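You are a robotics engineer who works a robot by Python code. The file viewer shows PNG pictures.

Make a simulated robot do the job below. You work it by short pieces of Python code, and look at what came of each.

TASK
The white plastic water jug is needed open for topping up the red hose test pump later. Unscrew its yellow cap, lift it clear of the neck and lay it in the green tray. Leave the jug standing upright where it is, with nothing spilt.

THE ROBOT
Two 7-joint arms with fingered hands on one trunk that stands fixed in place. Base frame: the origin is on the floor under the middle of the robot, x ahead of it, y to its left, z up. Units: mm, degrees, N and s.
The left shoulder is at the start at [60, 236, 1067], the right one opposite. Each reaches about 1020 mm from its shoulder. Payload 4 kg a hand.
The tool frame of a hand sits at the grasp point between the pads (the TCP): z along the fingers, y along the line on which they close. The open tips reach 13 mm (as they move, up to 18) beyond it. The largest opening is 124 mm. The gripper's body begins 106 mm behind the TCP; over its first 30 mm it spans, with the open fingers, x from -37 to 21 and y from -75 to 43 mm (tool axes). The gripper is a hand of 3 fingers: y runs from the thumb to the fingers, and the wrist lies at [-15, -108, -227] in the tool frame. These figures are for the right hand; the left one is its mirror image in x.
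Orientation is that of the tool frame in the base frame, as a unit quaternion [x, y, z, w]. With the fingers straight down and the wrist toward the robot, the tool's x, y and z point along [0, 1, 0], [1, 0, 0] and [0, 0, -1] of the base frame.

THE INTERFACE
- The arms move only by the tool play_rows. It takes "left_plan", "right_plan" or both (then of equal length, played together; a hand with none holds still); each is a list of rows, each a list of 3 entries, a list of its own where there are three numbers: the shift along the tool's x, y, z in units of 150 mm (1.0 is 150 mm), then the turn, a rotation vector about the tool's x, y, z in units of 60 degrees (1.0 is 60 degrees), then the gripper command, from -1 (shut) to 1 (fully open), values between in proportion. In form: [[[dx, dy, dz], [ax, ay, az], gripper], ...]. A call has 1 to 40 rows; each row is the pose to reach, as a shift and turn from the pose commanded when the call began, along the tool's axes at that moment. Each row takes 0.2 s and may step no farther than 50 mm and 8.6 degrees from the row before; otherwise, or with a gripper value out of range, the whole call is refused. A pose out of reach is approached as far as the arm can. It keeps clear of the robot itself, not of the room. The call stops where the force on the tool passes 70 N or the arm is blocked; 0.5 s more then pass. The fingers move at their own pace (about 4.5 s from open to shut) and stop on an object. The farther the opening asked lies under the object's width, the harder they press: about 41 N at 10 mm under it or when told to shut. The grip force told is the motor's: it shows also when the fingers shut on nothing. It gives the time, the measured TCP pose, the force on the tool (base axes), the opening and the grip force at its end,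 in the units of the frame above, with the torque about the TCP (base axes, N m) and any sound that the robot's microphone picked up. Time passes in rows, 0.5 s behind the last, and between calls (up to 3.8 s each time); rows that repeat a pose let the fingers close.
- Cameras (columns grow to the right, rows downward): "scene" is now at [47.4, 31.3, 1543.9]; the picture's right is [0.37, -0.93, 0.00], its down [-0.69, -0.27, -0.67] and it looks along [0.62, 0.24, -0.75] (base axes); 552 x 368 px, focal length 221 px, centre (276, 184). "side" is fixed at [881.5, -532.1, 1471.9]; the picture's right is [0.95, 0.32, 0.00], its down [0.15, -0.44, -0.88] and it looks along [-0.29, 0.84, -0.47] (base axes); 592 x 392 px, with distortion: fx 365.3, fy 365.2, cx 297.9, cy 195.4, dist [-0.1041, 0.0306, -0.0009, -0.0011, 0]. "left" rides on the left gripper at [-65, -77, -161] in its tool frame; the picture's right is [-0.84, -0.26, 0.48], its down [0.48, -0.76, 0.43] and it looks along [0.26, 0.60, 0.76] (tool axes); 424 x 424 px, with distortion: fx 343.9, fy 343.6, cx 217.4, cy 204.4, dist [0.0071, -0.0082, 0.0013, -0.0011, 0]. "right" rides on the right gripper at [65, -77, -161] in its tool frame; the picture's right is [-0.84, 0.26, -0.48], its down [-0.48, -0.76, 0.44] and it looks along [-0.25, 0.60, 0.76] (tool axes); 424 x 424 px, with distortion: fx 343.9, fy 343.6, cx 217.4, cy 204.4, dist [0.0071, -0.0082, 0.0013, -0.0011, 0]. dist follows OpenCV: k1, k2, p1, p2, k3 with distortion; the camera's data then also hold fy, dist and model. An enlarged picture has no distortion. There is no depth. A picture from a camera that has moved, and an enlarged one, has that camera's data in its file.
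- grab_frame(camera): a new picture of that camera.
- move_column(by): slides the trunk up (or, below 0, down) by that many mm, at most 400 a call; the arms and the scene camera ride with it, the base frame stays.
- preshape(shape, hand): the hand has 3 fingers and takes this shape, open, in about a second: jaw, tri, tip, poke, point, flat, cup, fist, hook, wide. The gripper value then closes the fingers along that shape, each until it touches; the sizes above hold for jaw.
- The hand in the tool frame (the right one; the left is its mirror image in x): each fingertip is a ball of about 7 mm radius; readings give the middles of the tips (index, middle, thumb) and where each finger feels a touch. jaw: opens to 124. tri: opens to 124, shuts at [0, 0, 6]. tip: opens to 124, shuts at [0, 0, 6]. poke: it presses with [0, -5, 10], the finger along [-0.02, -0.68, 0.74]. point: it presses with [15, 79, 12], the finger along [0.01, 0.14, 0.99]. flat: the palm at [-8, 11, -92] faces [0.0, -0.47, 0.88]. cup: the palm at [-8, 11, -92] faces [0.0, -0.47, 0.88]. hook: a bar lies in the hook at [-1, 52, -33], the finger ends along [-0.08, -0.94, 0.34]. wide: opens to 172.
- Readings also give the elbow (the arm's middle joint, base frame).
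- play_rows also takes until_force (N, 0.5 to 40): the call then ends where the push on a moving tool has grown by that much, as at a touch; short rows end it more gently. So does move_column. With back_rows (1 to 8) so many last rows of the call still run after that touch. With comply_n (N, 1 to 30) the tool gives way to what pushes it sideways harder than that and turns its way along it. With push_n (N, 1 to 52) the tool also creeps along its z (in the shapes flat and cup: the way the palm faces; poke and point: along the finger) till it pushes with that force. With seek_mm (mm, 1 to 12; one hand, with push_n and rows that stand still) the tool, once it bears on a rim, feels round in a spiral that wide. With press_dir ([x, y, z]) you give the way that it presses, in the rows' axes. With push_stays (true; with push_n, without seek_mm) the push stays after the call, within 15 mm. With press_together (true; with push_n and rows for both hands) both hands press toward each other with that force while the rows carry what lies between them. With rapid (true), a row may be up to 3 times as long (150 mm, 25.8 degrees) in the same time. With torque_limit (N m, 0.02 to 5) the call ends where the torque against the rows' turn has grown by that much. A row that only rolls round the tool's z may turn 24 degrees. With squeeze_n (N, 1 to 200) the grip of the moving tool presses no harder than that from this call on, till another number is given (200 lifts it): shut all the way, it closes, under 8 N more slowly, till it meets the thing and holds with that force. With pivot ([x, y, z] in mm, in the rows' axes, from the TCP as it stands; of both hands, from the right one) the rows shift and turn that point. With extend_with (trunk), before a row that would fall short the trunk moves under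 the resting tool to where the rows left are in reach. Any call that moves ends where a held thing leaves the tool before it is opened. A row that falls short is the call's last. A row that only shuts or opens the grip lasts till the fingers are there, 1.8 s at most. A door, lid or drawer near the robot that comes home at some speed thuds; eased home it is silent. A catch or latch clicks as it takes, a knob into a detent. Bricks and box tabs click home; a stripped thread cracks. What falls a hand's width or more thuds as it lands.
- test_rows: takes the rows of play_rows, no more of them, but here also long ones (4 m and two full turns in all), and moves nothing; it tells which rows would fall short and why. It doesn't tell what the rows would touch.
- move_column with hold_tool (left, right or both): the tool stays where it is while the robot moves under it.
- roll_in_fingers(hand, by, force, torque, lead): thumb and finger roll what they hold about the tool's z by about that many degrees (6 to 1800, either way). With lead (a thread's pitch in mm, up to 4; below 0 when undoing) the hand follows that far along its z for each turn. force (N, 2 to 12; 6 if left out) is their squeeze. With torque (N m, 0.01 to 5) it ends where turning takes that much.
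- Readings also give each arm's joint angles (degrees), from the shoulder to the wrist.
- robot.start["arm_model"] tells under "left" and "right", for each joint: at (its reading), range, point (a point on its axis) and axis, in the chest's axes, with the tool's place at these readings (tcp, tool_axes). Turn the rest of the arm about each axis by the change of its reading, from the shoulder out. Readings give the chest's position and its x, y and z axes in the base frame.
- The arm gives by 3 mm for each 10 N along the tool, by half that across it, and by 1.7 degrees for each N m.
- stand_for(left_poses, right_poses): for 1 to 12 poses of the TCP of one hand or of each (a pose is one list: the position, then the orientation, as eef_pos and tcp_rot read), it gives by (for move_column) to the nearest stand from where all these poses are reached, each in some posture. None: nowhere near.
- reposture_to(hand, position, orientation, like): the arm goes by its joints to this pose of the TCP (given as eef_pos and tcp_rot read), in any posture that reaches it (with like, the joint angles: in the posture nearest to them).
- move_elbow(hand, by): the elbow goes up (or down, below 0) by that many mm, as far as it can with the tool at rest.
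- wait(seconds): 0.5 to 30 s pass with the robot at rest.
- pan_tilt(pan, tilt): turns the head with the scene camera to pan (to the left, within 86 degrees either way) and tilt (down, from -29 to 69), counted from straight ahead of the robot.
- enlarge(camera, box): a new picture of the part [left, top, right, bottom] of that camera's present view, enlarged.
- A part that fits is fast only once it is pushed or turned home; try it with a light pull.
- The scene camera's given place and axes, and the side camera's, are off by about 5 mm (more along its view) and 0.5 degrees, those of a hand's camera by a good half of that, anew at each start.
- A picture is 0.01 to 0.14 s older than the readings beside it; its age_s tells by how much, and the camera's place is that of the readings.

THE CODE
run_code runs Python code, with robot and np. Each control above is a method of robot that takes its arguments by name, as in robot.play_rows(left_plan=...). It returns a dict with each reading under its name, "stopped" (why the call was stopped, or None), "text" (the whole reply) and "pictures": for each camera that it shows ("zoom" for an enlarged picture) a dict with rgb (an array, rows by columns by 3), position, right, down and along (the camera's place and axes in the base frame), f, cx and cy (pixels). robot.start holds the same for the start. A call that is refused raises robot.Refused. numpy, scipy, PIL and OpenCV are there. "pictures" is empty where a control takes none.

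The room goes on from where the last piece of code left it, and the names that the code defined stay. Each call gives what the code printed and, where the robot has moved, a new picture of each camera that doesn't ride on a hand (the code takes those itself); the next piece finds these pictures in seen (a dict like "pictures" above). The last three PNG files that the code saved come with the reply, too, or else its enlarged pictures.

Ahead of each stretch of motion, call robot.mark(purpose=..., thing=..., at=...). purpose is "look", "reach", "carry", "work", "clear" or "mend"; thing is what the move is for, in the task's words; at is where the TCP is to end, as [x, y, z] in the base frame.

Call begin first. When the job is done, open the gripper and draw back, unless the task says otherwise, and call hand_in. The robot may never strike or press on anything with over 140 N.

Request:
begin()

```text
The code runs in /workdir/runs/start0.
clock: 0.0
left_eef_pos: [465.2, 545.1, 1312.7]
left_tcp_rot: [0.708, 0.707, 0.0, -0.001]
left_contact_force: [-0.6, 0.6, 0.4]
left_moment: [0.0, 0.0, 0.05]
left_grip_width: 123.7
left_finger_force: 0.1
left_shape: jaw
left_fingertips: [[-7.9, 68.7, 5.0], [9.6, 69.0, 4.6], [-0.3, -69.8, 1.9]]
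left_joint angles: [21.4, -7.3, -3.4, 78.6, -0.1, 67.4, -31.7]
left_elbow: [48.1, 371.5, 1441.8]
right_eef_pos: [604.1, 8.0, 1241.6]
right_tcp_rot: [0.706, 0.708, -0.002, 0.0]
right_contact_force: [0.4, 0.1, -0.3]
right_moment: [-0.02, 0.01, 0.0]
right_grip_width: 123.6
right_finger_force: 0.0
right_shape: jaw
right_fingertips: [[8.4, 69.2, 5.0], [-8.6, 68.8, 5.3], [-0.2, -68.9, 2.2]]
right_joint angles: [-38.5, 22.7, 0.6, 81.2, -42.2, 62.2, 48.0]
right_elbow: [207.3, -244.9, 1440.3]
trunk travel left (down, up): [-430.0, 160.0]
chest position: [0.8, 0.9, 1067.4]
chest axes: [[1.0, 0.0, -0.0013], [0.0, 1.0, -0.001], [0.0013, 0.001, 1.0]]
head pan, tilt: [21.5, 48.2]
at 0 s; pictures: scene, side
```

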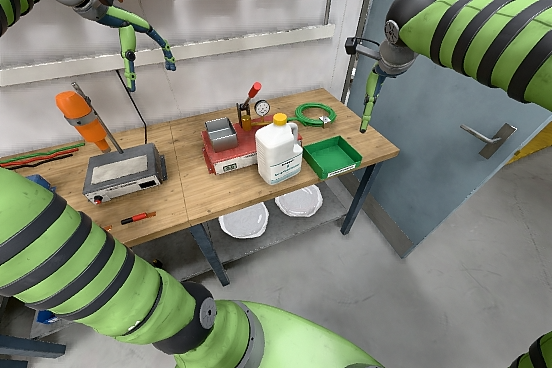

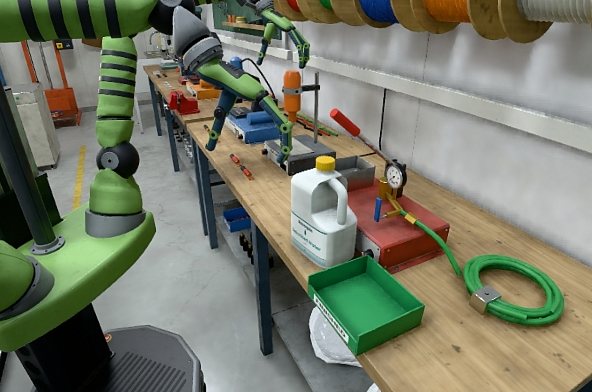

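```python
import json
from PIL import Image
print(robot.start.keys())
print(robot.start['arm_model'])
for k,v in robot.start['pictures'].items():
    print(k,{a:b for a,b in v.items() if a!='rgb'})
z1=robot.enlarge(camera='scene',box=[240,95,375,200])
z2=robot.enlarge(camera='side',box=[270,140,400,280])
print(z1['text']);print(z2['text'])
for z in (z1,z2):
    print({a:b for a,b in z['pictures']['zoom'].items() if a!='rgb'}, z['pictures']['zoom']['rgb'].shape)
```

```text
dict_keys(['stopped', 'text', 'clock', 'left_eef_pos', 'left_tcp_rot', 'left_contact_force', 'left_moment', 'left_grip_width', 'left_finger_force', 'left_shape', 'left_fingertips', 'left_joint angles', 'left_elbow', 'right_eef_pos', 'right_tcp_rot', 'right_contact_force', 'right_moment', 'right_grip_width', 'right_finger_force', 'right_shape', 'right_fingertips', 'right_joint angles', 'right_elbow', 'trunk travel left (down, up)', 'chest position', 'chest axes', 'head pan, tilt', 'pictures', 'arm_model'])
{'left': {'at': [21.38, -7.35, -3.42, 78.58, -0.13, 67.35, -31.7], 'range': [[-129.0, 129.0], [-84.0, 118.0], [-147.0, 147.0], [2.0, 147.0], [-164.0, 164.0], [-115.0, 115.0], [-172.0, 172.0]], 'point': [[58.8, 175.7, -161.1], [58.6, 234.5, 0.6], [44.3, 269.8, 113.6], [46.1, 369.1, 376.6], [136.6, 434.7, 433.0], [353.4, 557.1, 475.2], [395.6, 557.2, 419.3]], 'axis': [[-0.0012, 0.342, 0.9397], [-0.3641, 0.8751, -0.3189], [0.1203, -0.2954, -0.9478], [-0.4186, 0.8506, -0.3182], [-0.8586, -0.4848, -0.1668], [-0.4192, 0.8511, -0.3161], [-0.603, -0.0007, 0.7978]], 'slides': [False, False, False, False, False, False, False], 'tcp': [461.3, 542.2, 248.6], 'tool_axes': [[0.0, 1.0, 0.0009], [1.0, 0.0, 0.0015], [0.0015, 0.0009, -1.0]]}, 'right': {'at': [-38.51, 22.73, 0.56, 81.2, -42.25, 62.18, 48.01], 'range':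 [[-129.0, 129.0], [-84.0, 118.0], [-147.0, 147.0], [2.0, 147.0], [-164.0, 164.0], [-115.0, 115.0], [-172.0, 172.0]], 'point': [[58.8, -177.5, -161.5], [58.6, -236.6, 0.1], [94.5, -247.5, 113.4], [206.4, -246.2, 371.2], [303.4, -175.7, 407.2], [493.7, -9.7, 403.5], [535.9, -9.6, 347.7]], 'axis': [[0.0012, 0.3438, -0.9391], [-0.623, 0.7348, 0.2682], [0.3011, -0.0912, 0.9492], [-0.6301, 0.7282, 0.2698], [0.7534, 0.6574, -0.0147], [-0.5929, 0.6695, -0.4476], [0.6031, 0.0008, -0.7977]], 'slides': [False, False, False, False, False, False, False], 'tcp': [601.6, 5.6, 177.0], 'tool_axes': [[0.0, 1.0, 0.001], [1.0, 0.0, 0.0016], [0.0016, 0.001, -1.0]]}}
scene {'position': array([  47.4,   31.3, 1543.9]), 'right': array([ 3.669e-01, -9.303e-01,  4.000e-04]), 'down': array([-0.694 , -0.274 , -0.6658]), 'along': array([ 0.6195,  0.2439, -0.7462]), 'f': 220.9, 'cx': 276.0, 'cy': 184.0, 'age_s': 0.037}
right {'position': array([ 527.9,   73.9, 1402.5]), 'right': array([ 0.2574, -0.8369,  0.4831]), 'down': array([-0.7606, -0.4838, -0.4329]), 'along': array([ 0.596 , -0.256 , -0.7611]), 'f': 343.9, 'cx': 217.4, 'cy': 204.4, 'fy': 343.6, 'dist': array([ 0.0071, -0.0082,  0.0013, -0.0011,  0.    ]), 'model': 'radial', 'age_s': 0.044}
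left {'position': array([ 388.3,  480.8, 1474.6]), 'right': array([-0.2564, -0.8385, -0.4809]), 'down': array([-0.7618,  0.4815, -0.4335]), 'along': array([ 0.595 ,  0.2551, -0.7622]), 'f': 343.9, 'cx': 217.4, 'cy': 204.4, 'fy': 343.6, 'dist': array([ 0.0071, -0.0082,  0.0013, -0.0011,  0.    ]), 'model': 'radial', 'age_s': 0.047}
side {'position': array([ 881.5, -532.1, 1471.9]), 'right': array([0.9459, 0.3246, 0.    ]), 'down': array([ 0.152 , -0.4431, -0.8835]), 'along': array([-0.2868,  0.8357, -0.4685]), 'f': 365.3, 'cx': 297.9, 'cy': 195.4, 'fy': 365.2, 'dist': array([-0.1041,  0.0306, -0.0009, -0.0011,  0.    ]), 'model': 'radial', 'age_s': 0.102}
3.51 times; it has an f, cx and cy of its own
2.77 times; it has an f, cx and cy of its own
{'position': array([  47.4,   31.3, 1543.9]), 'right': array([ 3.669e-01, -9.303e-01,  4.000e-04]), 'down': array([-0.694 , -0.274 , -0.6658]), 'along': array([ 0.6195,  0.2439, -0.7462]), 'f': 774.4, 'cx': 165.6, 'cy': 311.9, 'age_s': 0.037} (368, 552, 3)
{'position': array([ 881.5, -532.1, 1471.9]), 'right': array([0.9459, 0.3246, 0.    ]), 'down': array([ 0.152 , -0.4431, -0.8835]), 'along': array([-0.2868,  0.8357, -0.4685]), 'f': 1010.3, 'cx': 191.3, 'cy': 154.7, 'age_s': 0.102} (393, 592, 3)
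at 0 s; pictures: 002_zoom.png, 003_zoom.png
```

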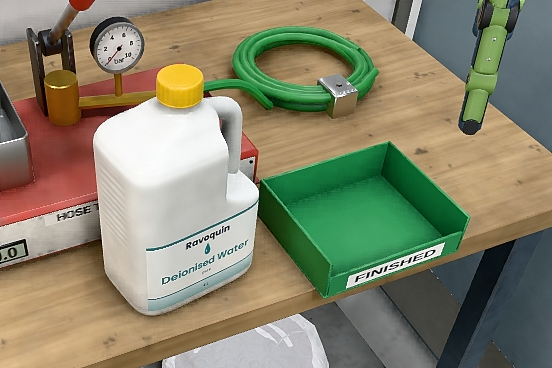

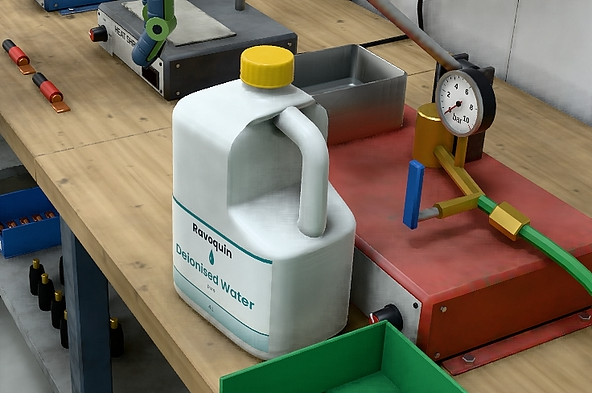

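```python
import cv2
from scipy.spatial.transform import Rotation as Rot
def save(p,name,scale=1):
    im=Image.fromarray(np.asarray(p['rgb']).astype(np.uint8))
    if scale!=1: im=im.resize((int(im.width*scale),int(im.height*scale)),Image.LANCZOS)
    im.save(name)
def ray(p,u,v):
    if p.get('dist') is not None:
        K=np.array([[p['f'],0,p['cx']],[0,p.get('fy',p['f']),p['cy']],[0,0,1]])
        x,y=cv2.undistortPoints(np.array([[[u,v]]],float),K,np.array(p['dist'],float))[0,0]
    else:
        x=(u-p['cx'])/p['f'];y=(v-p['cy'])/p['f']
    d=x*np.array(p['right'])+y*np.array(p['down'])+np.array(p['along'])
    return np.array(p['position'],float),d/np.linalg.norm(d)
def tri(*rs):
    A=np.zeros((3,3));b=np.zeros(3)
    for o,d in rs:
        M=np.eye(3)-np.outer(d,d);A+=M;b+=M@o
    P=np.linalg.solve(A,b)
    return P,[float(np.linalg.norm(np.cross(P-o,d))) for o,d in rs]
def onz(p,u,v,z):
    o,d=ray(p,u,v);return o+d*(z-o[2])/d[2]
def proj(p,P):
    P=np.atleast_2d(np.array(P,float))-np.array(p['position'])
    c=np.stack([P@np.array(p['right']),P@np.array(p['down']),P@np.array(p['along'])],1)
    K=np.array([[p['f'],0,p['cx']],[0,p.get('fy',p['f']),p['cy']],[0,0,1]])
    D=np.array(p['dist'],float) if p.get('dist') is not None else np.zeros(5)
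    return cv2.projectPoints(c,np.zeros(3),np.zeros(3),K,D)[0][:,0,:]
Z1=z1['pictures']['zoom'];Z2=z2['pictures']['zoom']
R0=robot.grab_frame(camera='right')['pictures']['right'];L0=robot.grab_frame(camera='left')['pictures']['left']
save(R0,'r0.png',2);save(L0,'l0.png',2)
print(tri(ray(Z1,180,76),ray(Z2,267.5,54)))
```

```text
(array([ 677.87756444,  264.90127493, 1135.80959812]), [0.8068458225845597, 0.8068458225846419])
at 0 s; pictures: r0.png, l0.png
```

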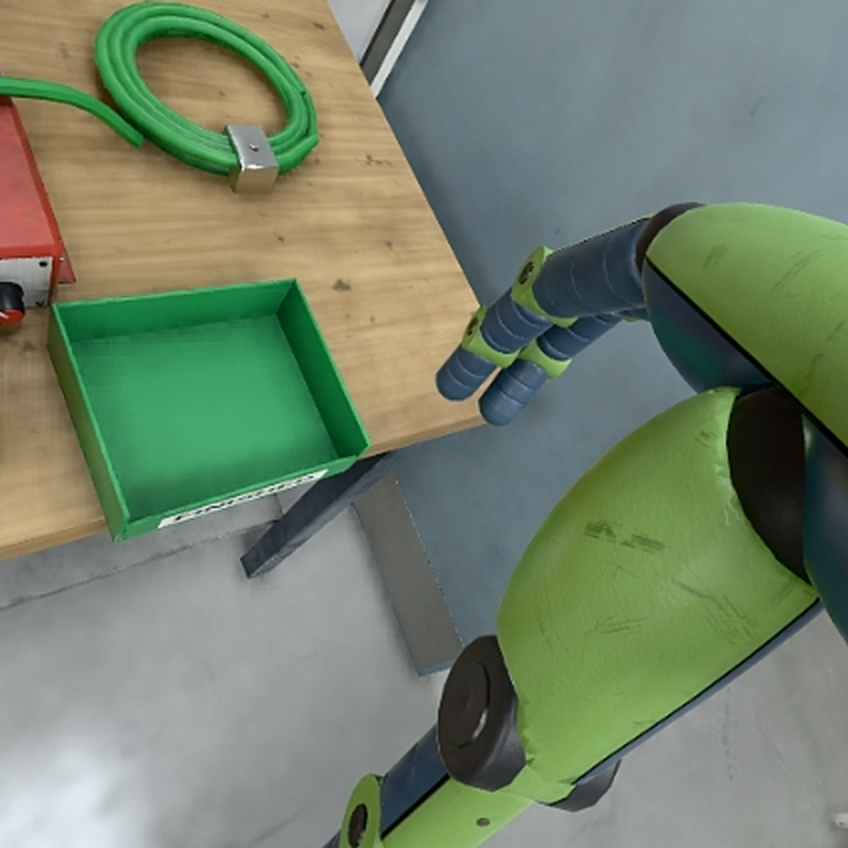

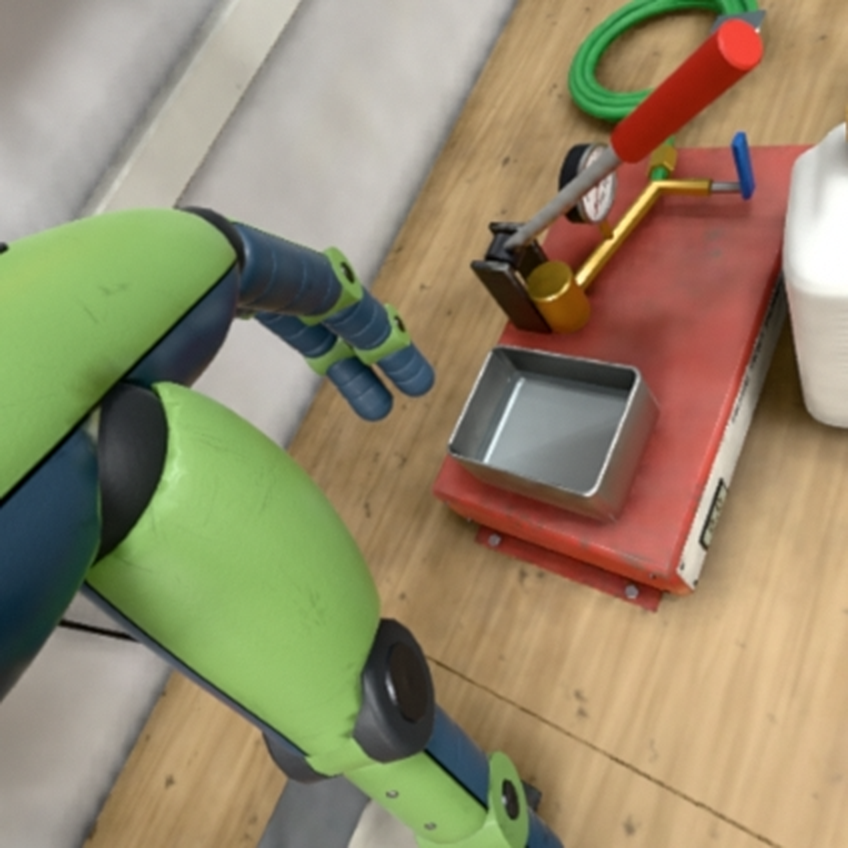

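```python
A=robot.enlarge(camera='scene',box=[235,105,325,195])['pictures']['zoom']
B=robot.enlarge(camera='side',box=[270,150,380,275])['pictures']['zoom']
C=robot.enlarge(camera='side',box=[280,80,470,380])['pictures']['zoom']
def grid(p,name,scale=2,step=50):
    im=np.asarray(Image.fromarray(np.asarray(p['rgb']).astype(np.uint8)).resize((p['rgb'].shape[1]*scale,p['rgb'].shape[0]*scale),Image.LANCZOS)).copy()
    Image.fromarray(im).save(name)
grid(A,'A.png',3);grid(B,'B.png',3);grid(C,'C.png',3)
for p in (A,B,C): print(p['f'],p['cx'],p['cy'],p['rgb'].shape)
```

```text
903.4 259.6 323.0 (368, 552, 3)
1135.6 210.4 142.1 (393, 592, 3)
457.4 194.0 149.2 (393, 592, 3)
at 0 s; pictures: A.png, B.png, C.png
```

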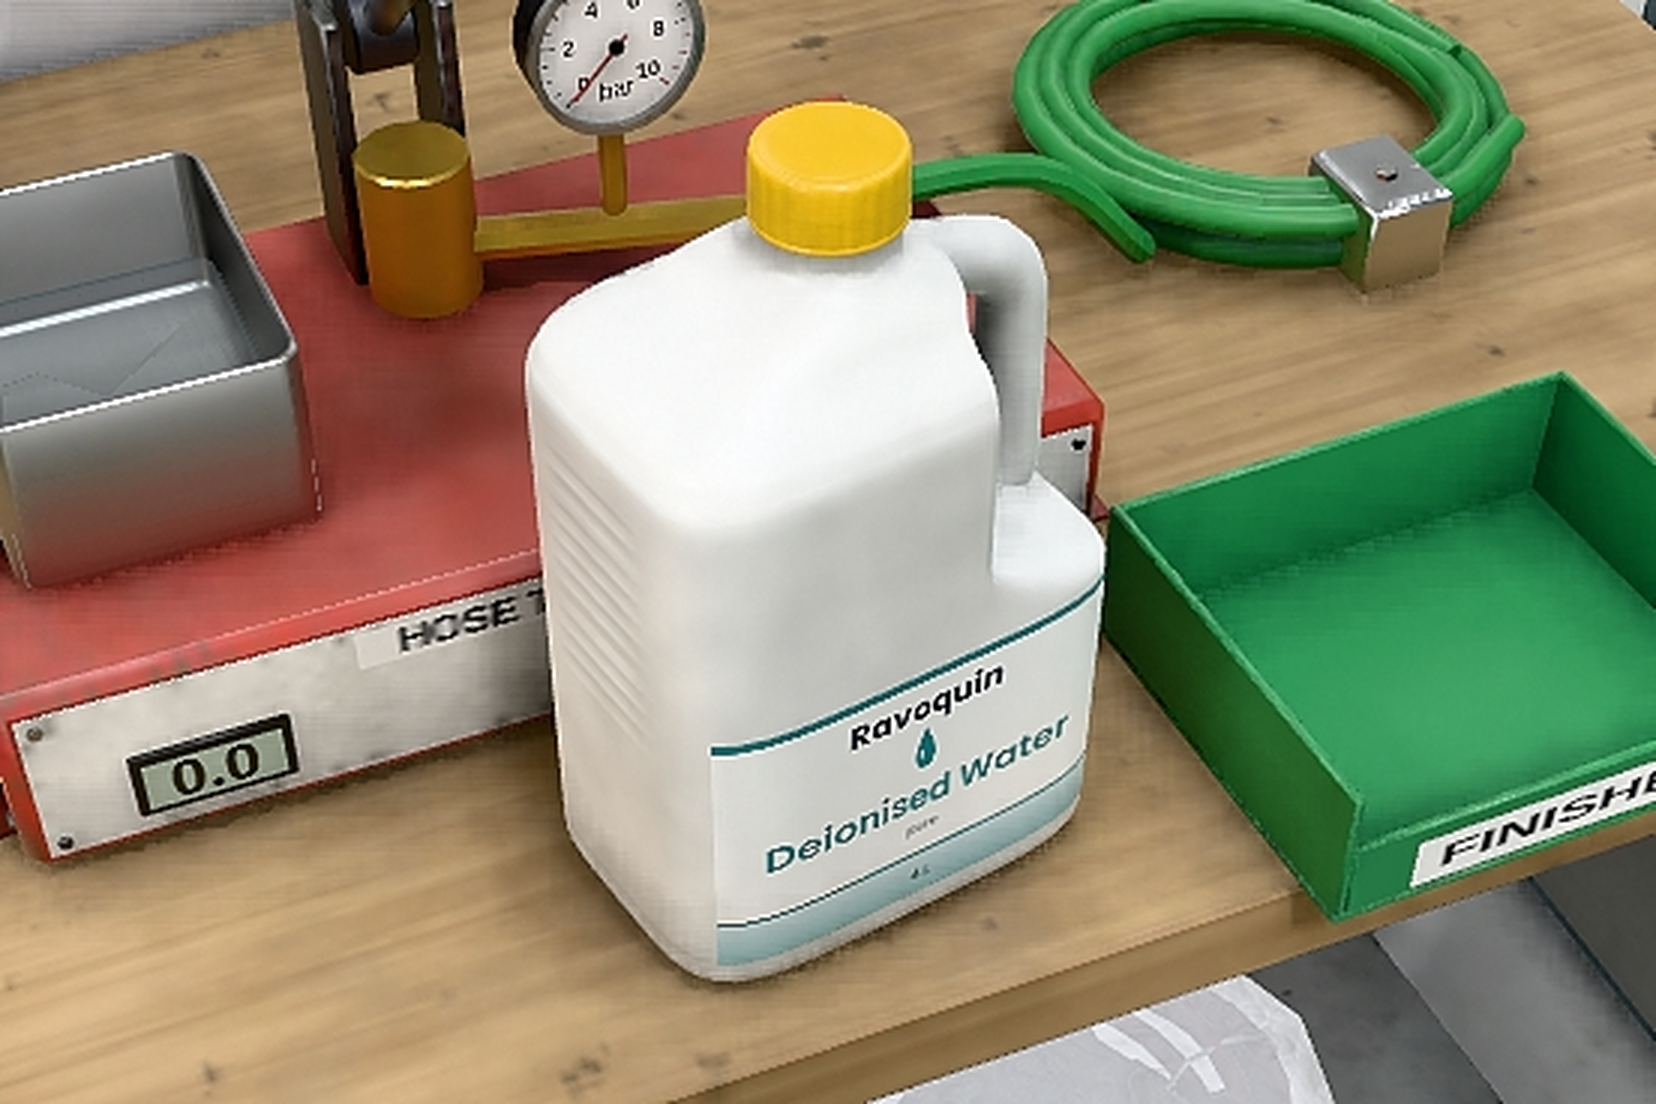

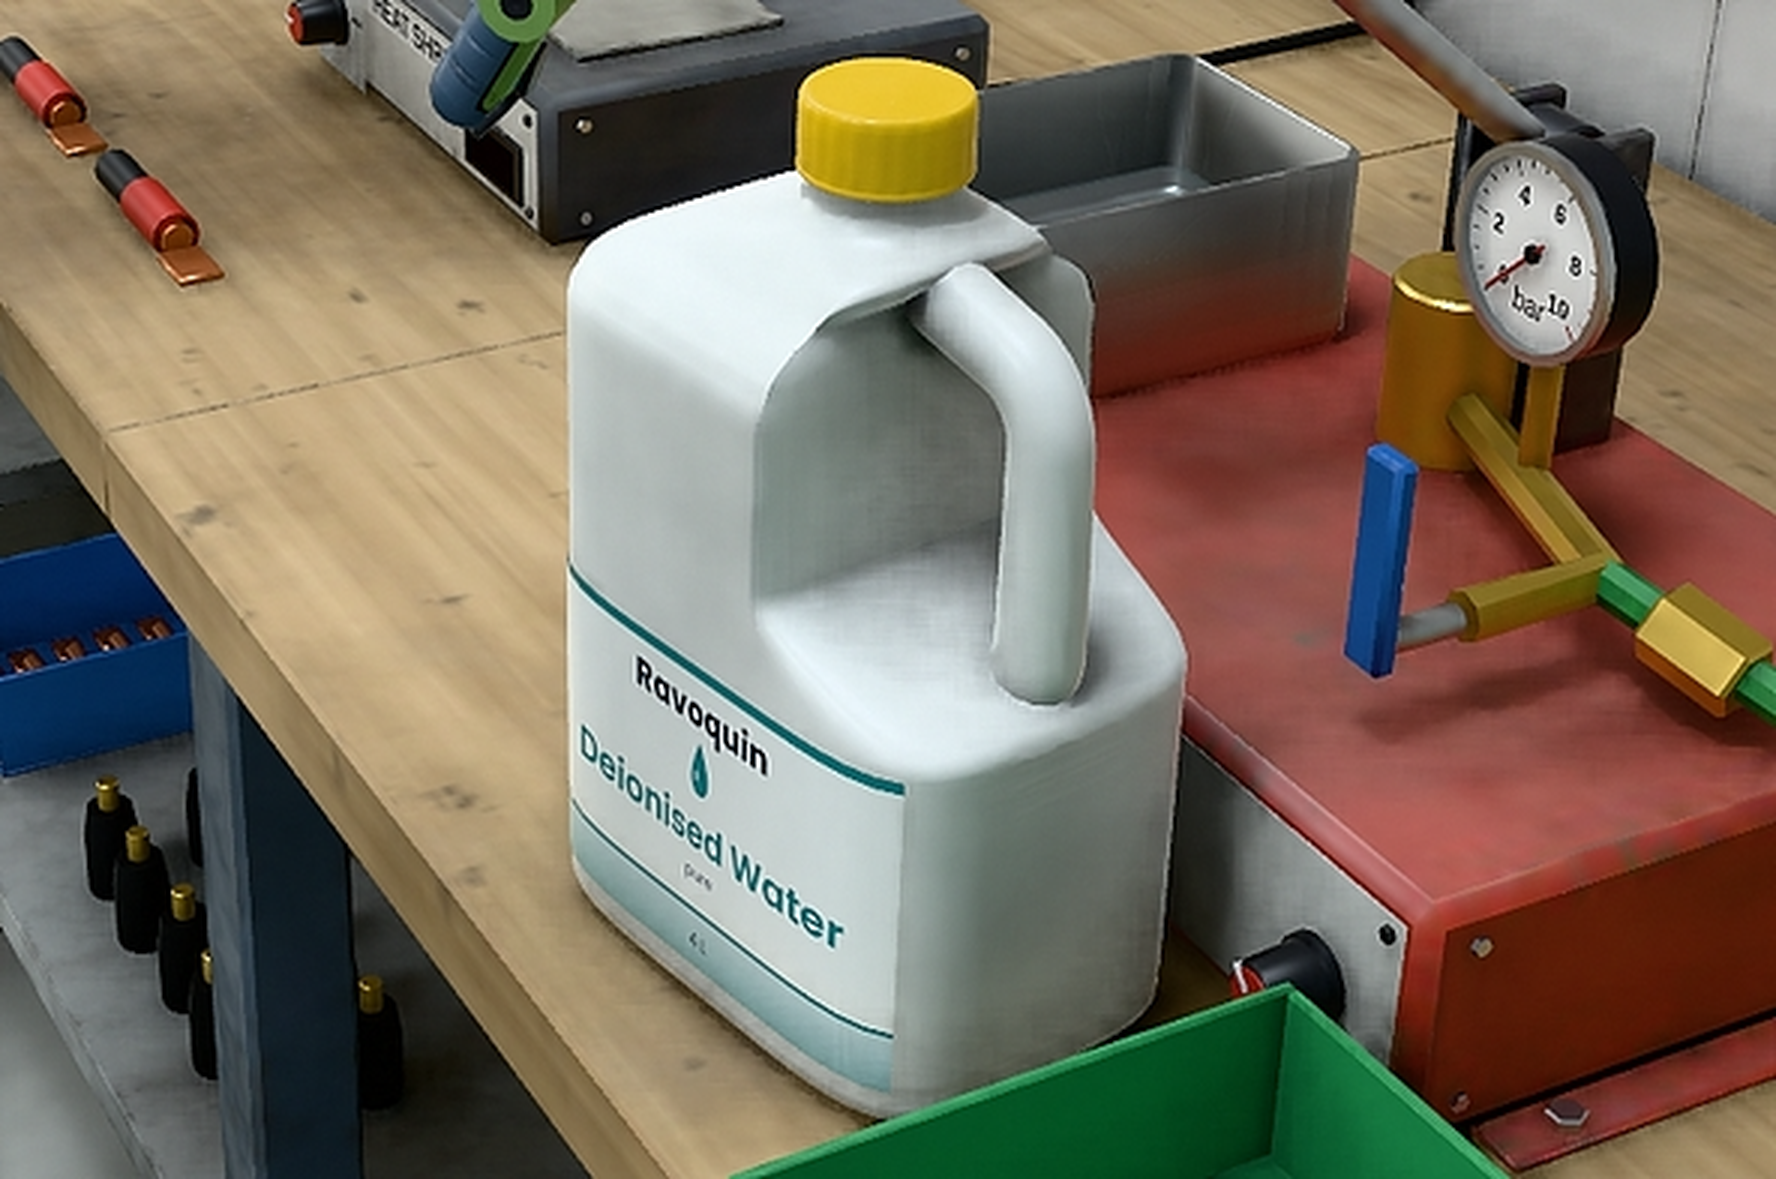

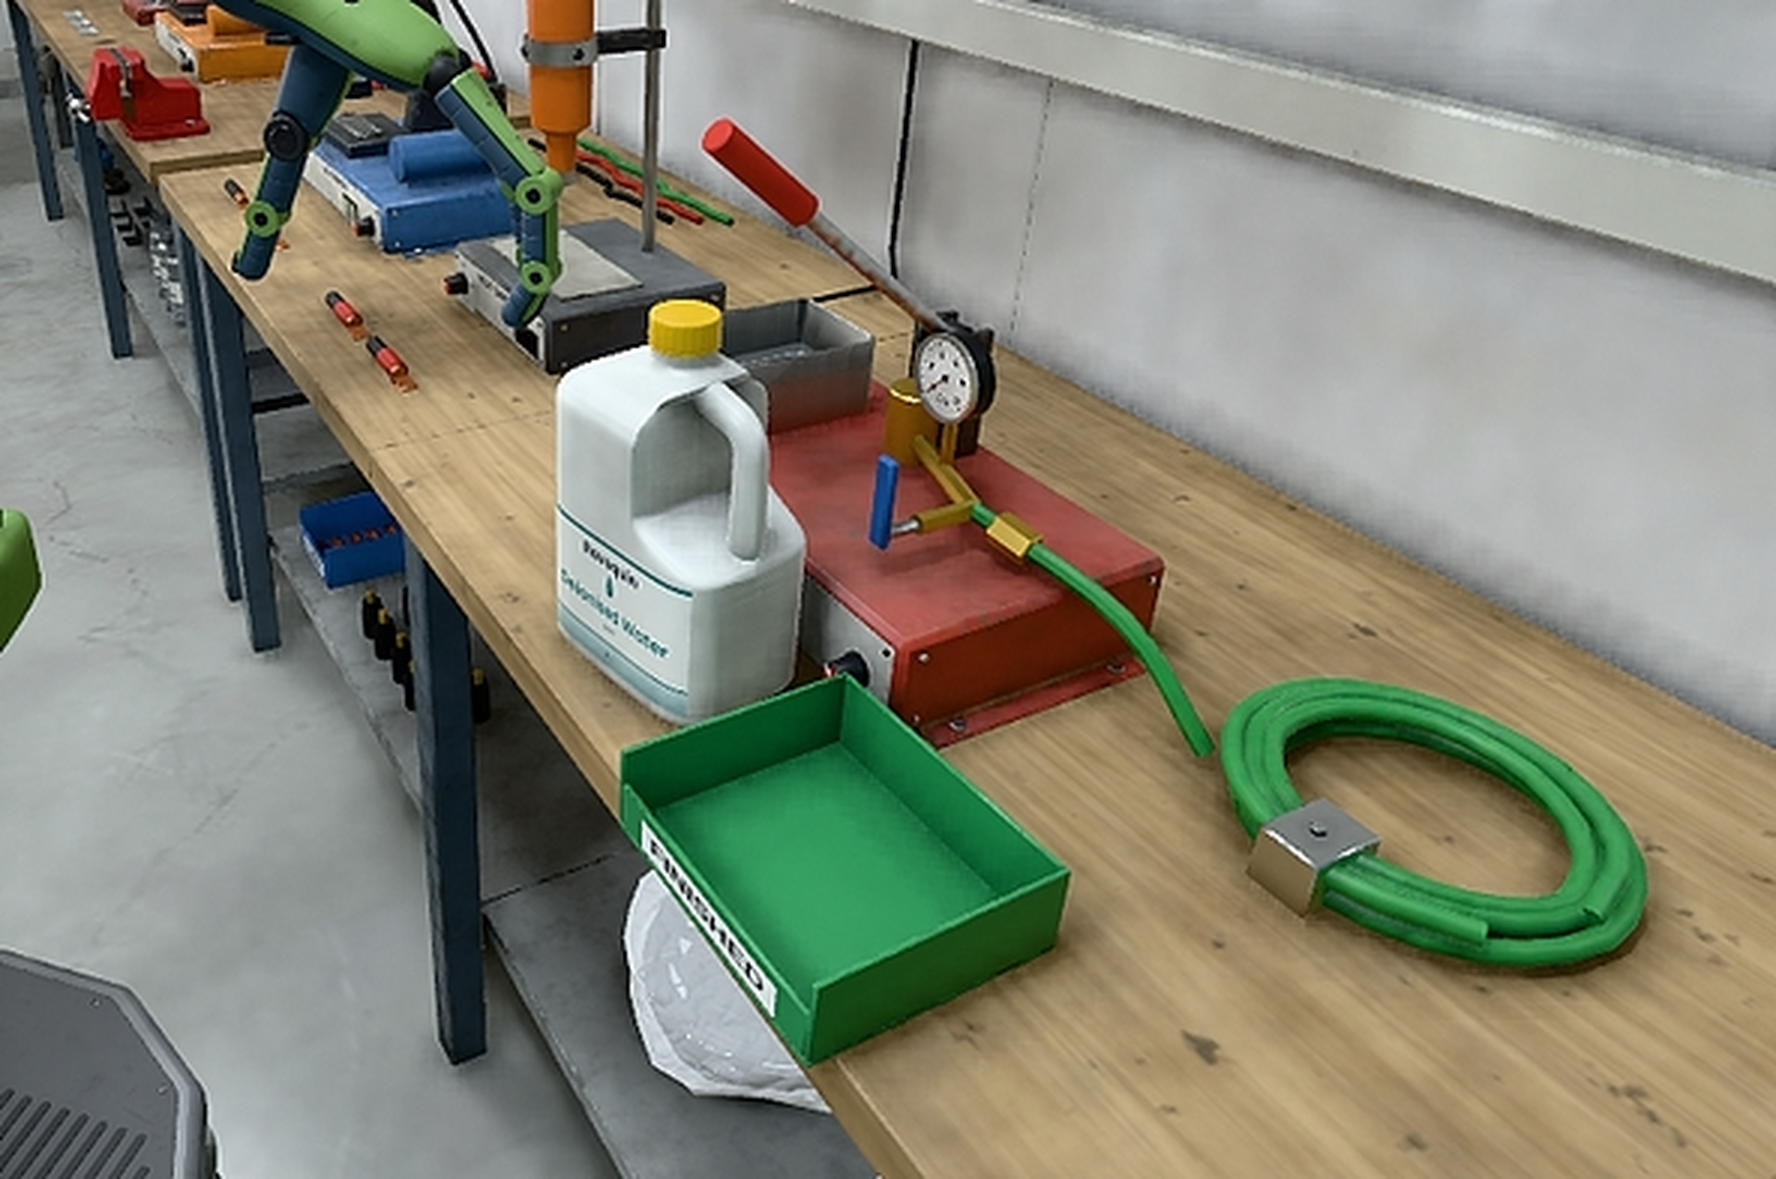

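```python
def r3(p,u,v,s=3): return ray(p,u/s,v/s)
np.set_printoptions(precision=1,suppress=True)
S0=robot.start['pictures']['scene'];D0=robot.start['pictures']['side']
pts={
'captop':[r3(A,830,143),r3(B,888,90)],
'drop':[r3(A,926,750),r3(B,699,775)],
'R':[r3(A,857,738),r3(B,642,671)],
'4L':[r3(A,920,871),r3(B,697,943)],
'handle bot':[r3(A,1018,478),r3(B,1038,680)],
'gauge':[r3(A,617,47),r3(B,1532,254)],
'tray BL top':[r3(A,1113,508),r3(C,843,675),r3(R0,52,305,2)],
'tray BR top':[r3(A,1562,374),r3(C,1070,872),r3(R0,297,280,2)],
'tray FL top':[r3(A,1357,797),r3(C,623,749),r3(R0,126,517,2)],
'tray FR top':[ray(Z1,470,216),r3(C,817,985),r3(R0,370,442,2)],
'tray FL bot':[r3(A,1338,920),r3(C,622,826),r3(R0,114,542,2)],
'tray FR bot':[ray(Z1,457,251),r3(C,809,1066)],
'tray BR floor':[r3(A,1533,489),r3(R0,277,315,2)],
'tray BL floor':[r3(C,840,740),r3(R0,71,343,2)],
'lever top':[r3(C,718,135),r3(L0,740,45,2),ray(S0,258,86)],
'lever red low':[r3(C,805,212),r3(L0,625,148,2)],
'clamp':[r3(A,1386,173),r3(C,1318,828),r3(R0,254,147,2)],
'blue top':[r3(B,1392,455),r3(L0,738,137,2)],
'brass top':[r3(A,413,152),r3(B,1445,280),r3(L0,550,280,2)],
'tank corner':[r3(A,180,153),r3(B,1354,152),r3(L0,497,347,2)],
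}
for k,v in pts.items():
    P,e=tri(*v);print(k,P,np.round(e,1))
```

```text
captop [ 678.1  264.6 1135.4] [0.4 0.4]
drop [645.  216.1 948. ] [0.9 0.9]
R [622.9 231.8 967.6] [0.6 0.6]
4L [645.4 215.7 891.8] [1.3 1.3]
handle bot [735.3 219.2 992.7] [2. 2.]
gauge [ 837.4  403.4 1051.6] [0.2 0.2]
tray BL top [809.6 207.  924.6] [4.7 3.6 6.3]
tray BR top [953.3  71.2 923.1] [3.9 0.7 4.1]
tray FL top [695.3  89.1 924.8] [4.2 2.3 4.8]
tray FR top [838.5 -47.  923.3] [4.2 1.6 4.7]
tray FL bot [696.2  87.7 865.4] [5.6 2.9 6.6]
tray FR bot [838.5 -51.3 868. ] [0.2 0.2]
tray BR floor [942.3  71.  877.7] [4.2 4.2]
tray BL floor [813.5 197.7 876.5] [2.2 2.2]
lever top [ 679.6  349.7 1226.9] [5.5 7.7 7.1]
lever red low [ 728.3  412.2 1164.6] [3.7 3.7]
clamp [1089.1  169.7  908.5] [5.2 0.9 5.6]
blue top [ 815.5  311.3 1031.3] [4.3 4.3]
brass top [ 814.3  486.6 1003.9] [9.  6.7 9.5]
tank corner [ 771.9  555.6 1013.1] [7.1 4.2 7. ]
at 0 s; pictures: none, as the robot has not moved
```

```python
from scipy.optimize import least_squares
AM=robot.start['arm_model']
def fk(h,q,chest=np.array([0.8,0.9,1067.4])):
    m=AM[h];R=np.eye(3);t=np.zeros(3);pts=[]
    for i in range(7):
        a=np.array(m['axis'][i]);a=a/np.linalg.norm(a);p=np.array(m['point'][i])
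        pts.append(R@p+t+chest)
        Ri=Rot.from_rotvec(a*np.radians(q[i]-m['at'][i])).as_matrix()
        t=R@(p-Ri@p)+t;R=R@Ri
    return R@np.array(m['tcp'])+t+chest,R@np.array(m['tool_axes']).T,np.array(pts)
def ik(h,P,Rm,q0,chest=np.array([0.8,0.9,1067.4]),w=0.02):
    rg=np.array(AM[h]['range']);q0=np.clip(q0,rg[:,0]+1,rg[:,1]-1)
    def f(q):
        p,R,_=fk(h,q,chest)
        return np.r_[p-P,300*Rot.from_matrix(R@Rm.T).as_rotvec(),w*(q-q0)]
    s=least_squares(f,q0,bounds=(rg[:,0],rg[:,1]))
    return s.x,np.linalg.norm(s.fun[:6])
def down(yaw):
    y=np.array([np.cos(np.radians(yaw)),np.sin(np.radians(yaw)),0]);z=np.array([0,0,-1.]);return np.stack([np.cross(y,z),y,z],1)
cap=np.array([678,265,1133.])
for h in ('left','right'):
  for dz in (0,150):
    print(h,dz)
    for sg in (1,-1):
        q=np.array(AM[h]['at'])
        for yaw in range(0,181,20):
            ch=np.array([.8,.9,1067.4+dz])
            q,e=ik(h,cap,down(sg*yaw),q,ch)
            print('  ',sg*yaw,q,round(e,1),fk(h,q,ch)[2][3])
            if e>25:break
E=robot.enlarge(camera='scene',box=[228,72,308,136])['pictures']['zoom']
F=robot.enlarge(camera='side',box=[305,100,405,180])['pictures']['zoom']
grid(E,'E.png',2);grid(F,'F.png',2)
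```

```text
left 0
   0 [-10.5  16.5  -5.1  92.2 -30.1  38.4  17.7] 0.0 [ 207.4  339.6 1424.2]
   20 [-20.4  18.1 -12.8  92.3 -44.4  44.9  48.2] 0.0 [ 212.   316.  1428.4]
   40 [-26.9  21.9 -17.9  89.3 -49.8  56.   70.2] 0.0 [ 227.6  289.3 1426.4]
   60 [-30.4  27.2 -21.6  83.4 -48.7  68.4  86.2] 0.0 [ 251.1  260.3 1417.7]
   80 [-31.5  33.5 -24.6  75.1 -44.   81.2  98.9] 0.0 [ 280.1  232.9 1401. ]
   100 [-30.2  40.2 -27.1  64.7 -37.5  94.2 110.2] 0.0 [ 312.8  212.2 1376. ]
   120 [-26.9  46.9 -29.   52.5 -30.  107.6 121.8] 0.0 [ 347.5  202.1 1342.8]
   140 [-32.6  58.4 -62.7  44.8  -0.2 115.  124.3] 9.9 [ 371.4  152.8 1303.5]
   160 [-29.9  52.2 -51.   50.3   0.  115.  148.8] 39.4 [ 359.9  182.5 1325.9]
   0 [-10.5  16.5  -5.1  92.2 -30.1  38.4  17.7] 0.0 [ 207.4  339.6 1424.2]
   -20 [  2.5  17.4   6.5  89.  -12.9  40.1 -15.7] 0.0 [ 215.4  363.3 1412.9]
   -40 [ 12.1  21.   15.9  82.9  -1.5  49.2 -42.9] 0.0 [ 235.4  382.9 1395. ]
   -60 [ 16.8  26.7  22.1  74.4   2.6  62.6 -62.4] 0.0 [ 265.2  395.4 1370.8]
   -80 [ 17.5  33.6  26.   63.8   2.1  78.1 -77.6] 0.0 [ 301.9  397.  1341.3]
   -100 [ 15.1  41.2  28.4  51.6  -1.1  94.8 -91.2] 0.0 [ 341.9  383.5 1308.6]
   -120 [  10.3   49.4   29.2   37.3   -6.1  112.3 -105.7] 0.0 [ 381.4  351.7 1274. ]
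   -140 [   2.7   46.1   11.    42.7   -0.   115.  -128.5] 25.8 [ 372.4  327.1 1298.8]
left 150
   0 [-26.9  27.2 -33.5 104.7  -8.8  14.1   2.5] 0.0 [ 256.8  279.9 1562.5]
   20 [-46.2  37.3 -56.7 104.8  -4.4  15.8  23.5] 0.0 [ 261.1  185.5 1559.2]
   40 [-53.9  48.8 -68.4 101.9   1.2  24.4  41.5] 0.0 [ 270.2  106.9 1532.2]
   60 [-55.5  58.6 -74.6  96.2   5.6  37.7  57.9] 0.0 [ 285.3   56.4 1494.7]
   80 [-53.5  65.7 -78.2  88.4   9.1  53.6  73. ] 0.0 [ 307.4   33.8 1457.7]
   100 [-49.1  70.5 -80.3  79.1  12.4  70.3  87.4] 0.0 [ 335.    34.3 1425.8]
   120 [-43.3  73.5 -81.4  69.1  16.4  86.7 101.9] 0.0 [ 364.6   52.2 1399.4]
   140 [-36.6  75.  -81.8  59.2  21.8 101.7 117.7] 0.0 [ 391.8   82.3 1378.2]
   160 [-30.   75.3 -81.4  50.7  29.5 114.  135.7] 0.0 [ 412.9  118.2 1362.5]
   180 [-17.1  62.  -40.7  45.5  10.7 115.  172. ] 0.3 [ 415.6  212.5 1397.6]
   0 [-26.9  27.2 -33.5 104.7  -8.8  14.1   2.5] 0.0 [ 256.8  279.9 1562.5]
   -20 [ -2.8  24.5  -7.4 101.5   0.5  19.5 -29.6] 0.0 [ 259.3  349.3 1544.7]
   -40 [ 11.8  27.    8.   95.7   8.   30.8 -56.4] 0.0 [ 271.   386.8 1521.2]
   -60 [ 17.8  31.7  15.1  87.7   9.   45.5 -74.7] 0.0 [ 291.6  404.7 1495.6]
   -80 [ 19.5  37.3  18.9  78.4   6.4  61.2 -88.6] 0.0 [ 318.4  409.4 1467.6]
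   -100 [  18.4   43.4   21.2   68.3    1.9   77.1 -101.3] 0.0 [ 348.   402.2 1438.3]
   -120 [  15.8   49.4   22.5   58.5   -3.8   92.1 -114.3] 0.0 [ 376.4  384.1 1410.5]
   -140 [  12.2   54.5   23.1   50.1  -10.9  105.2 -129. ] 0.0 [ 399.5  358.7 1387.7]
   -160 [   8.6   58.    23.1   45.1  -19.9  114.6 -146. ] 0.0 [ 413.8  332.8 1374.6]
   -180 [  -2.5   56.9    0.5   46.4  -16.   115.  -172. ] 1.9 [ 413.3  283.4 1397.1]
right 0
   0 [-47.2  67.4   0.8  30.1 -42.   72.6  50.1] 0.0 [ 318.4  -12.  1273.8]
   20 [-42.2  61.5   8.3  40.4 -40.   61.4  33. ] 0.0 [ 328.   -53.2 1300.3]
   40 [-36.   61.2  18.2  40.8 -35.6  58.3  10.2] 0.0 [ 348.2  -78.8 1294.6]
   60 [-32.1  66.   28.1  31.9 -30.1  64.2 -15.4] 0.0 [ 368.7  -77.3 1264.8]
   80 [-33.9  75.2  35.7  11.7 -26.   78.8 -40.8] 9.5 [ 372.1  -36.4 1216.5]
   100 [-32.1  75.9  42.4  11.7 -24.8  85.3 -58.8] 34.4 [ 378.   -42.4 1211.8]
   0 [-47.2  67.4   0.8  30.1 -42.   72.6  50.1] 0.0 [ 318.4  -12.  1273.8]
   -20 [-49.3  77.5  -2.3  11.7 -45.   88.1  62.5] 11.9 [ 318.8   29.5 1215.9]
   -40 [-50.4  78.4  -3.8  11.7 -47.5  96.4  80. ] 37.2 [ 314.5   36.1 1211.4]
right 150
   0 [-46.   66.3  -3.2  54.7 -46.5  53.   65.5] 0.0 [ 324.4  -22.8 1427.5]
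   20 [-39.6  62.7   5.   60.5 -47.5  42.7  46.7] 0.0 [ 343.   -61.8 1438.8]
   40 [-30.5  62.8  17.6  60.8 -45.2  39.3  21.6] 0.0 [ 372.4 -100.2 1425.6]
   60 [-22.5  67.1  31.7  55.6 -40.6  44.1  -7.1] 0.0 [ 401.6 -123.8 1390.8]
   80 [-20.   74.2  42.5  43.8 -35.6  56.6 -34.9] 0.0 [ 417.1 -114.3 1347.9]
   100 [-28.6  86.5  48.3  11.9 -31.5  80.5 -63.5] 2.8 [ 395.1  -31.8 1291. ]
   120 [-28.1  87.   52.4  11.7 -32.   88.6 -80.5] 31.4 [ 396.1  -32.6 1288.7]
   0 [-46.   66.3  -3.2  54.7 -46.5  53.   65.5] 0.0 [ 324.4  -22.8 1427.5]
   -20 [-48.9  73.4  -7.   42.1 -44.1  68.6  78.9] 0.0 [ 320.5   12.9 1389.7]
   -40 [-48.1  88.7  -7.2  11.7 -43.4  91.3  85.3] 5.7 [ 328.9   50.1 1290.6]
   -60 [-48.1  89.   -6.1  11.7 -43.7  99.8 102.5] 34.4 [ 328.3   51.2 1288.5]
at 0 s; pictures: E.png, F.png
```

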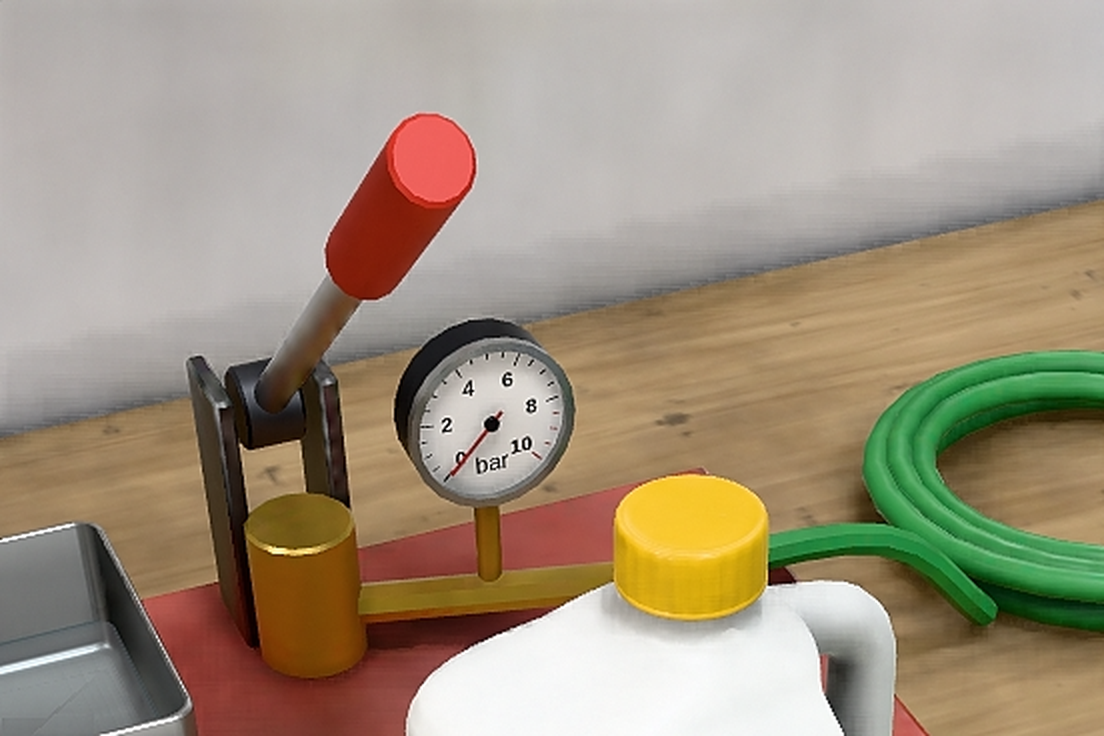

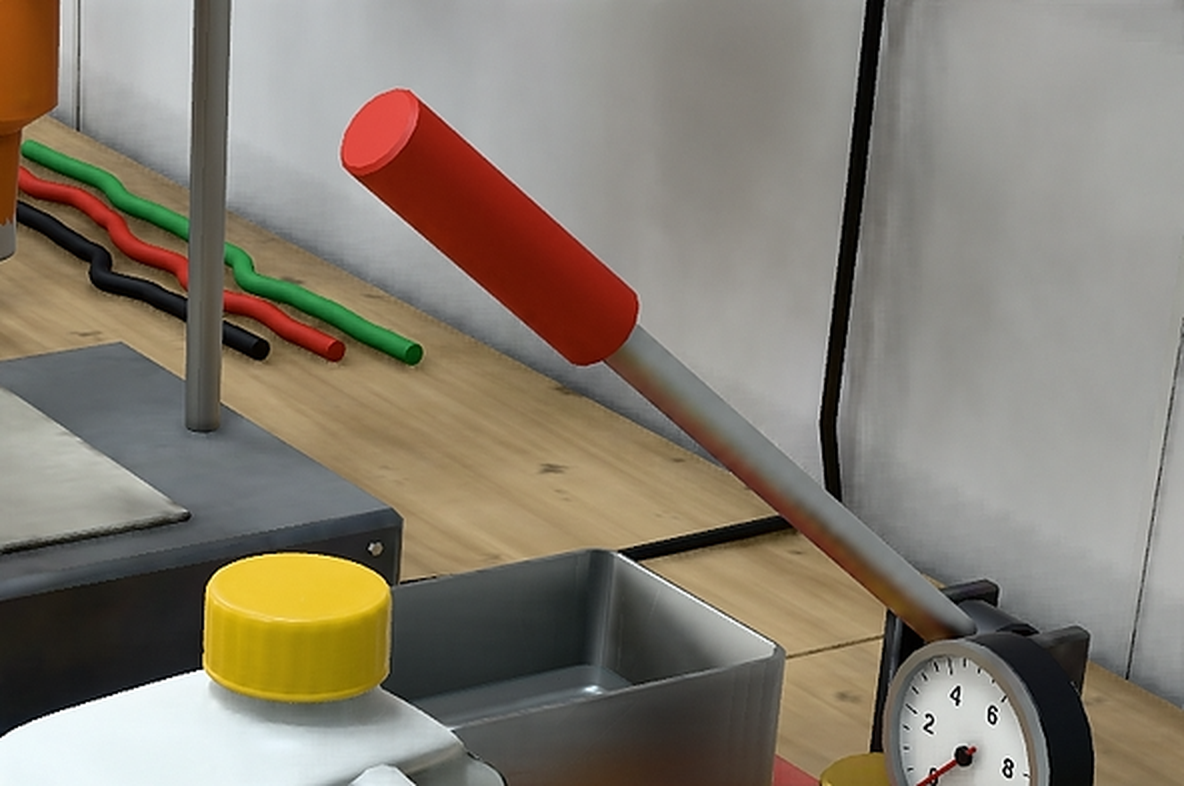

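```python
lt,e=tri(r3(E,432,159,2),r3(F,379,131,2));print('lever top',lt,e)
ll,e=tri(r3(E,366,258,2),r3(F,603,327,2));print('lever low',ll,e)
ct,e=tri(r3(E,692,514,2),r3(F,298,588,2));print('cap',ct,e)
dE=(ct-E['position'])@E['along'];dF=(ct-F['position'])@F['along']
print('cap dia',(769-614)/2/E['f']*dE,(392-204)/2/F['f']*dF,'lever dia',88/2/E['f']*((lt-E['position'])@E['along']))
def overlay(p,name,curves,scale=3):
    im=np.asarray(Image.fromarray(np.asarray(p['rgb']).astype(np.uint8)).resize((p['rgb'].shape[1]*scale,p['rgb'].shape[0]*scale),Image.LANCZOS)).copy()
    for c in curves:
        uv=proj(p,c)*scale
        if len(uv)==1: cv2.circle(im,tuple(np.round(uv[0]).astype(int).tolist()),4,(255,0,255),-1)
        else: cv2.polylines(im,[np.round(uv).astype(np.int32)],False,(255,0,255),1,cv2.LINE_AA)
    Image.fromarray(im).save(name)
def circ(c,r):
    t=np.linspace(0,2*np.pi,60);return np.array(c)+r*np.stack([np.cos(t),np.sin(t),0*t],1)
def rrect(c,yaw,a,b,r,z):
    e1=np.array([np.cos(np.radians(yaw)),np.sin(np.radians(yaw)),0]);e2=np.array([-e1[1],e1[0],0]);o=[]
    for k,(sx,sy) in enumerate([(1,1),(-1,1),(-1,-1),(1,-1)]):
        for t in np.linspace(k*90,k*90+90,8):
            o.append(np.array([c[0],c[1],z])+e1*(sx*(a-r)+r*np.cos(np.radians(t)))+e2*(sy*(b-r)+r*np.sin(np.radians(t))))
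    return np.array(o+o[:1])
cv=[circ(ct,23),circ(ct-[0,0,22],23)]+[rrect(ct,-35,84,59,22,z) for z in (872,985,1072)]
overlay(A,'A.png',cv);overlay(B,'B.png',cv)
G=robot.enlarge(camera='side',box=[150,0,330,175])['pictures']['zoom']
st=robot.start
def pose(r,h): return np.array(r[h+'_eef_pos'],float),Rot.from_quat(r[h+'_tcp_rot']).as_matrix()
P,R=pose(st,'right')
cv=[[P+R@np.array(t)] for t in st['right_fingertips']]
for z in (0,-50,-100,-150,-200): cv.append([P+R@np.array([0,y,z]) for y in (-150,100)])
for y in (-150,-100,-50,0,50,100): cv.append([P+R@np.array([0,y,z]) for z in (0,-200)])
overlay(G,'G.png',cv)
```

```text
lever top [ 675.1  341.6 1230. ] [1.0724437874209483, 1.0724437874210744]
lever low [ 728.1  392.7 1168. ] [0.7333858496532687, 0.7333858496533032]
cap [ 678.2  264.6 1135. ] [0.2193992310502118, 0.21939923105002965]
cap dia 45.92238560848844 47.12461190278219 lever dia 24.201795048777573
at 0 s; pictures: A.png, B.png, G.png
```

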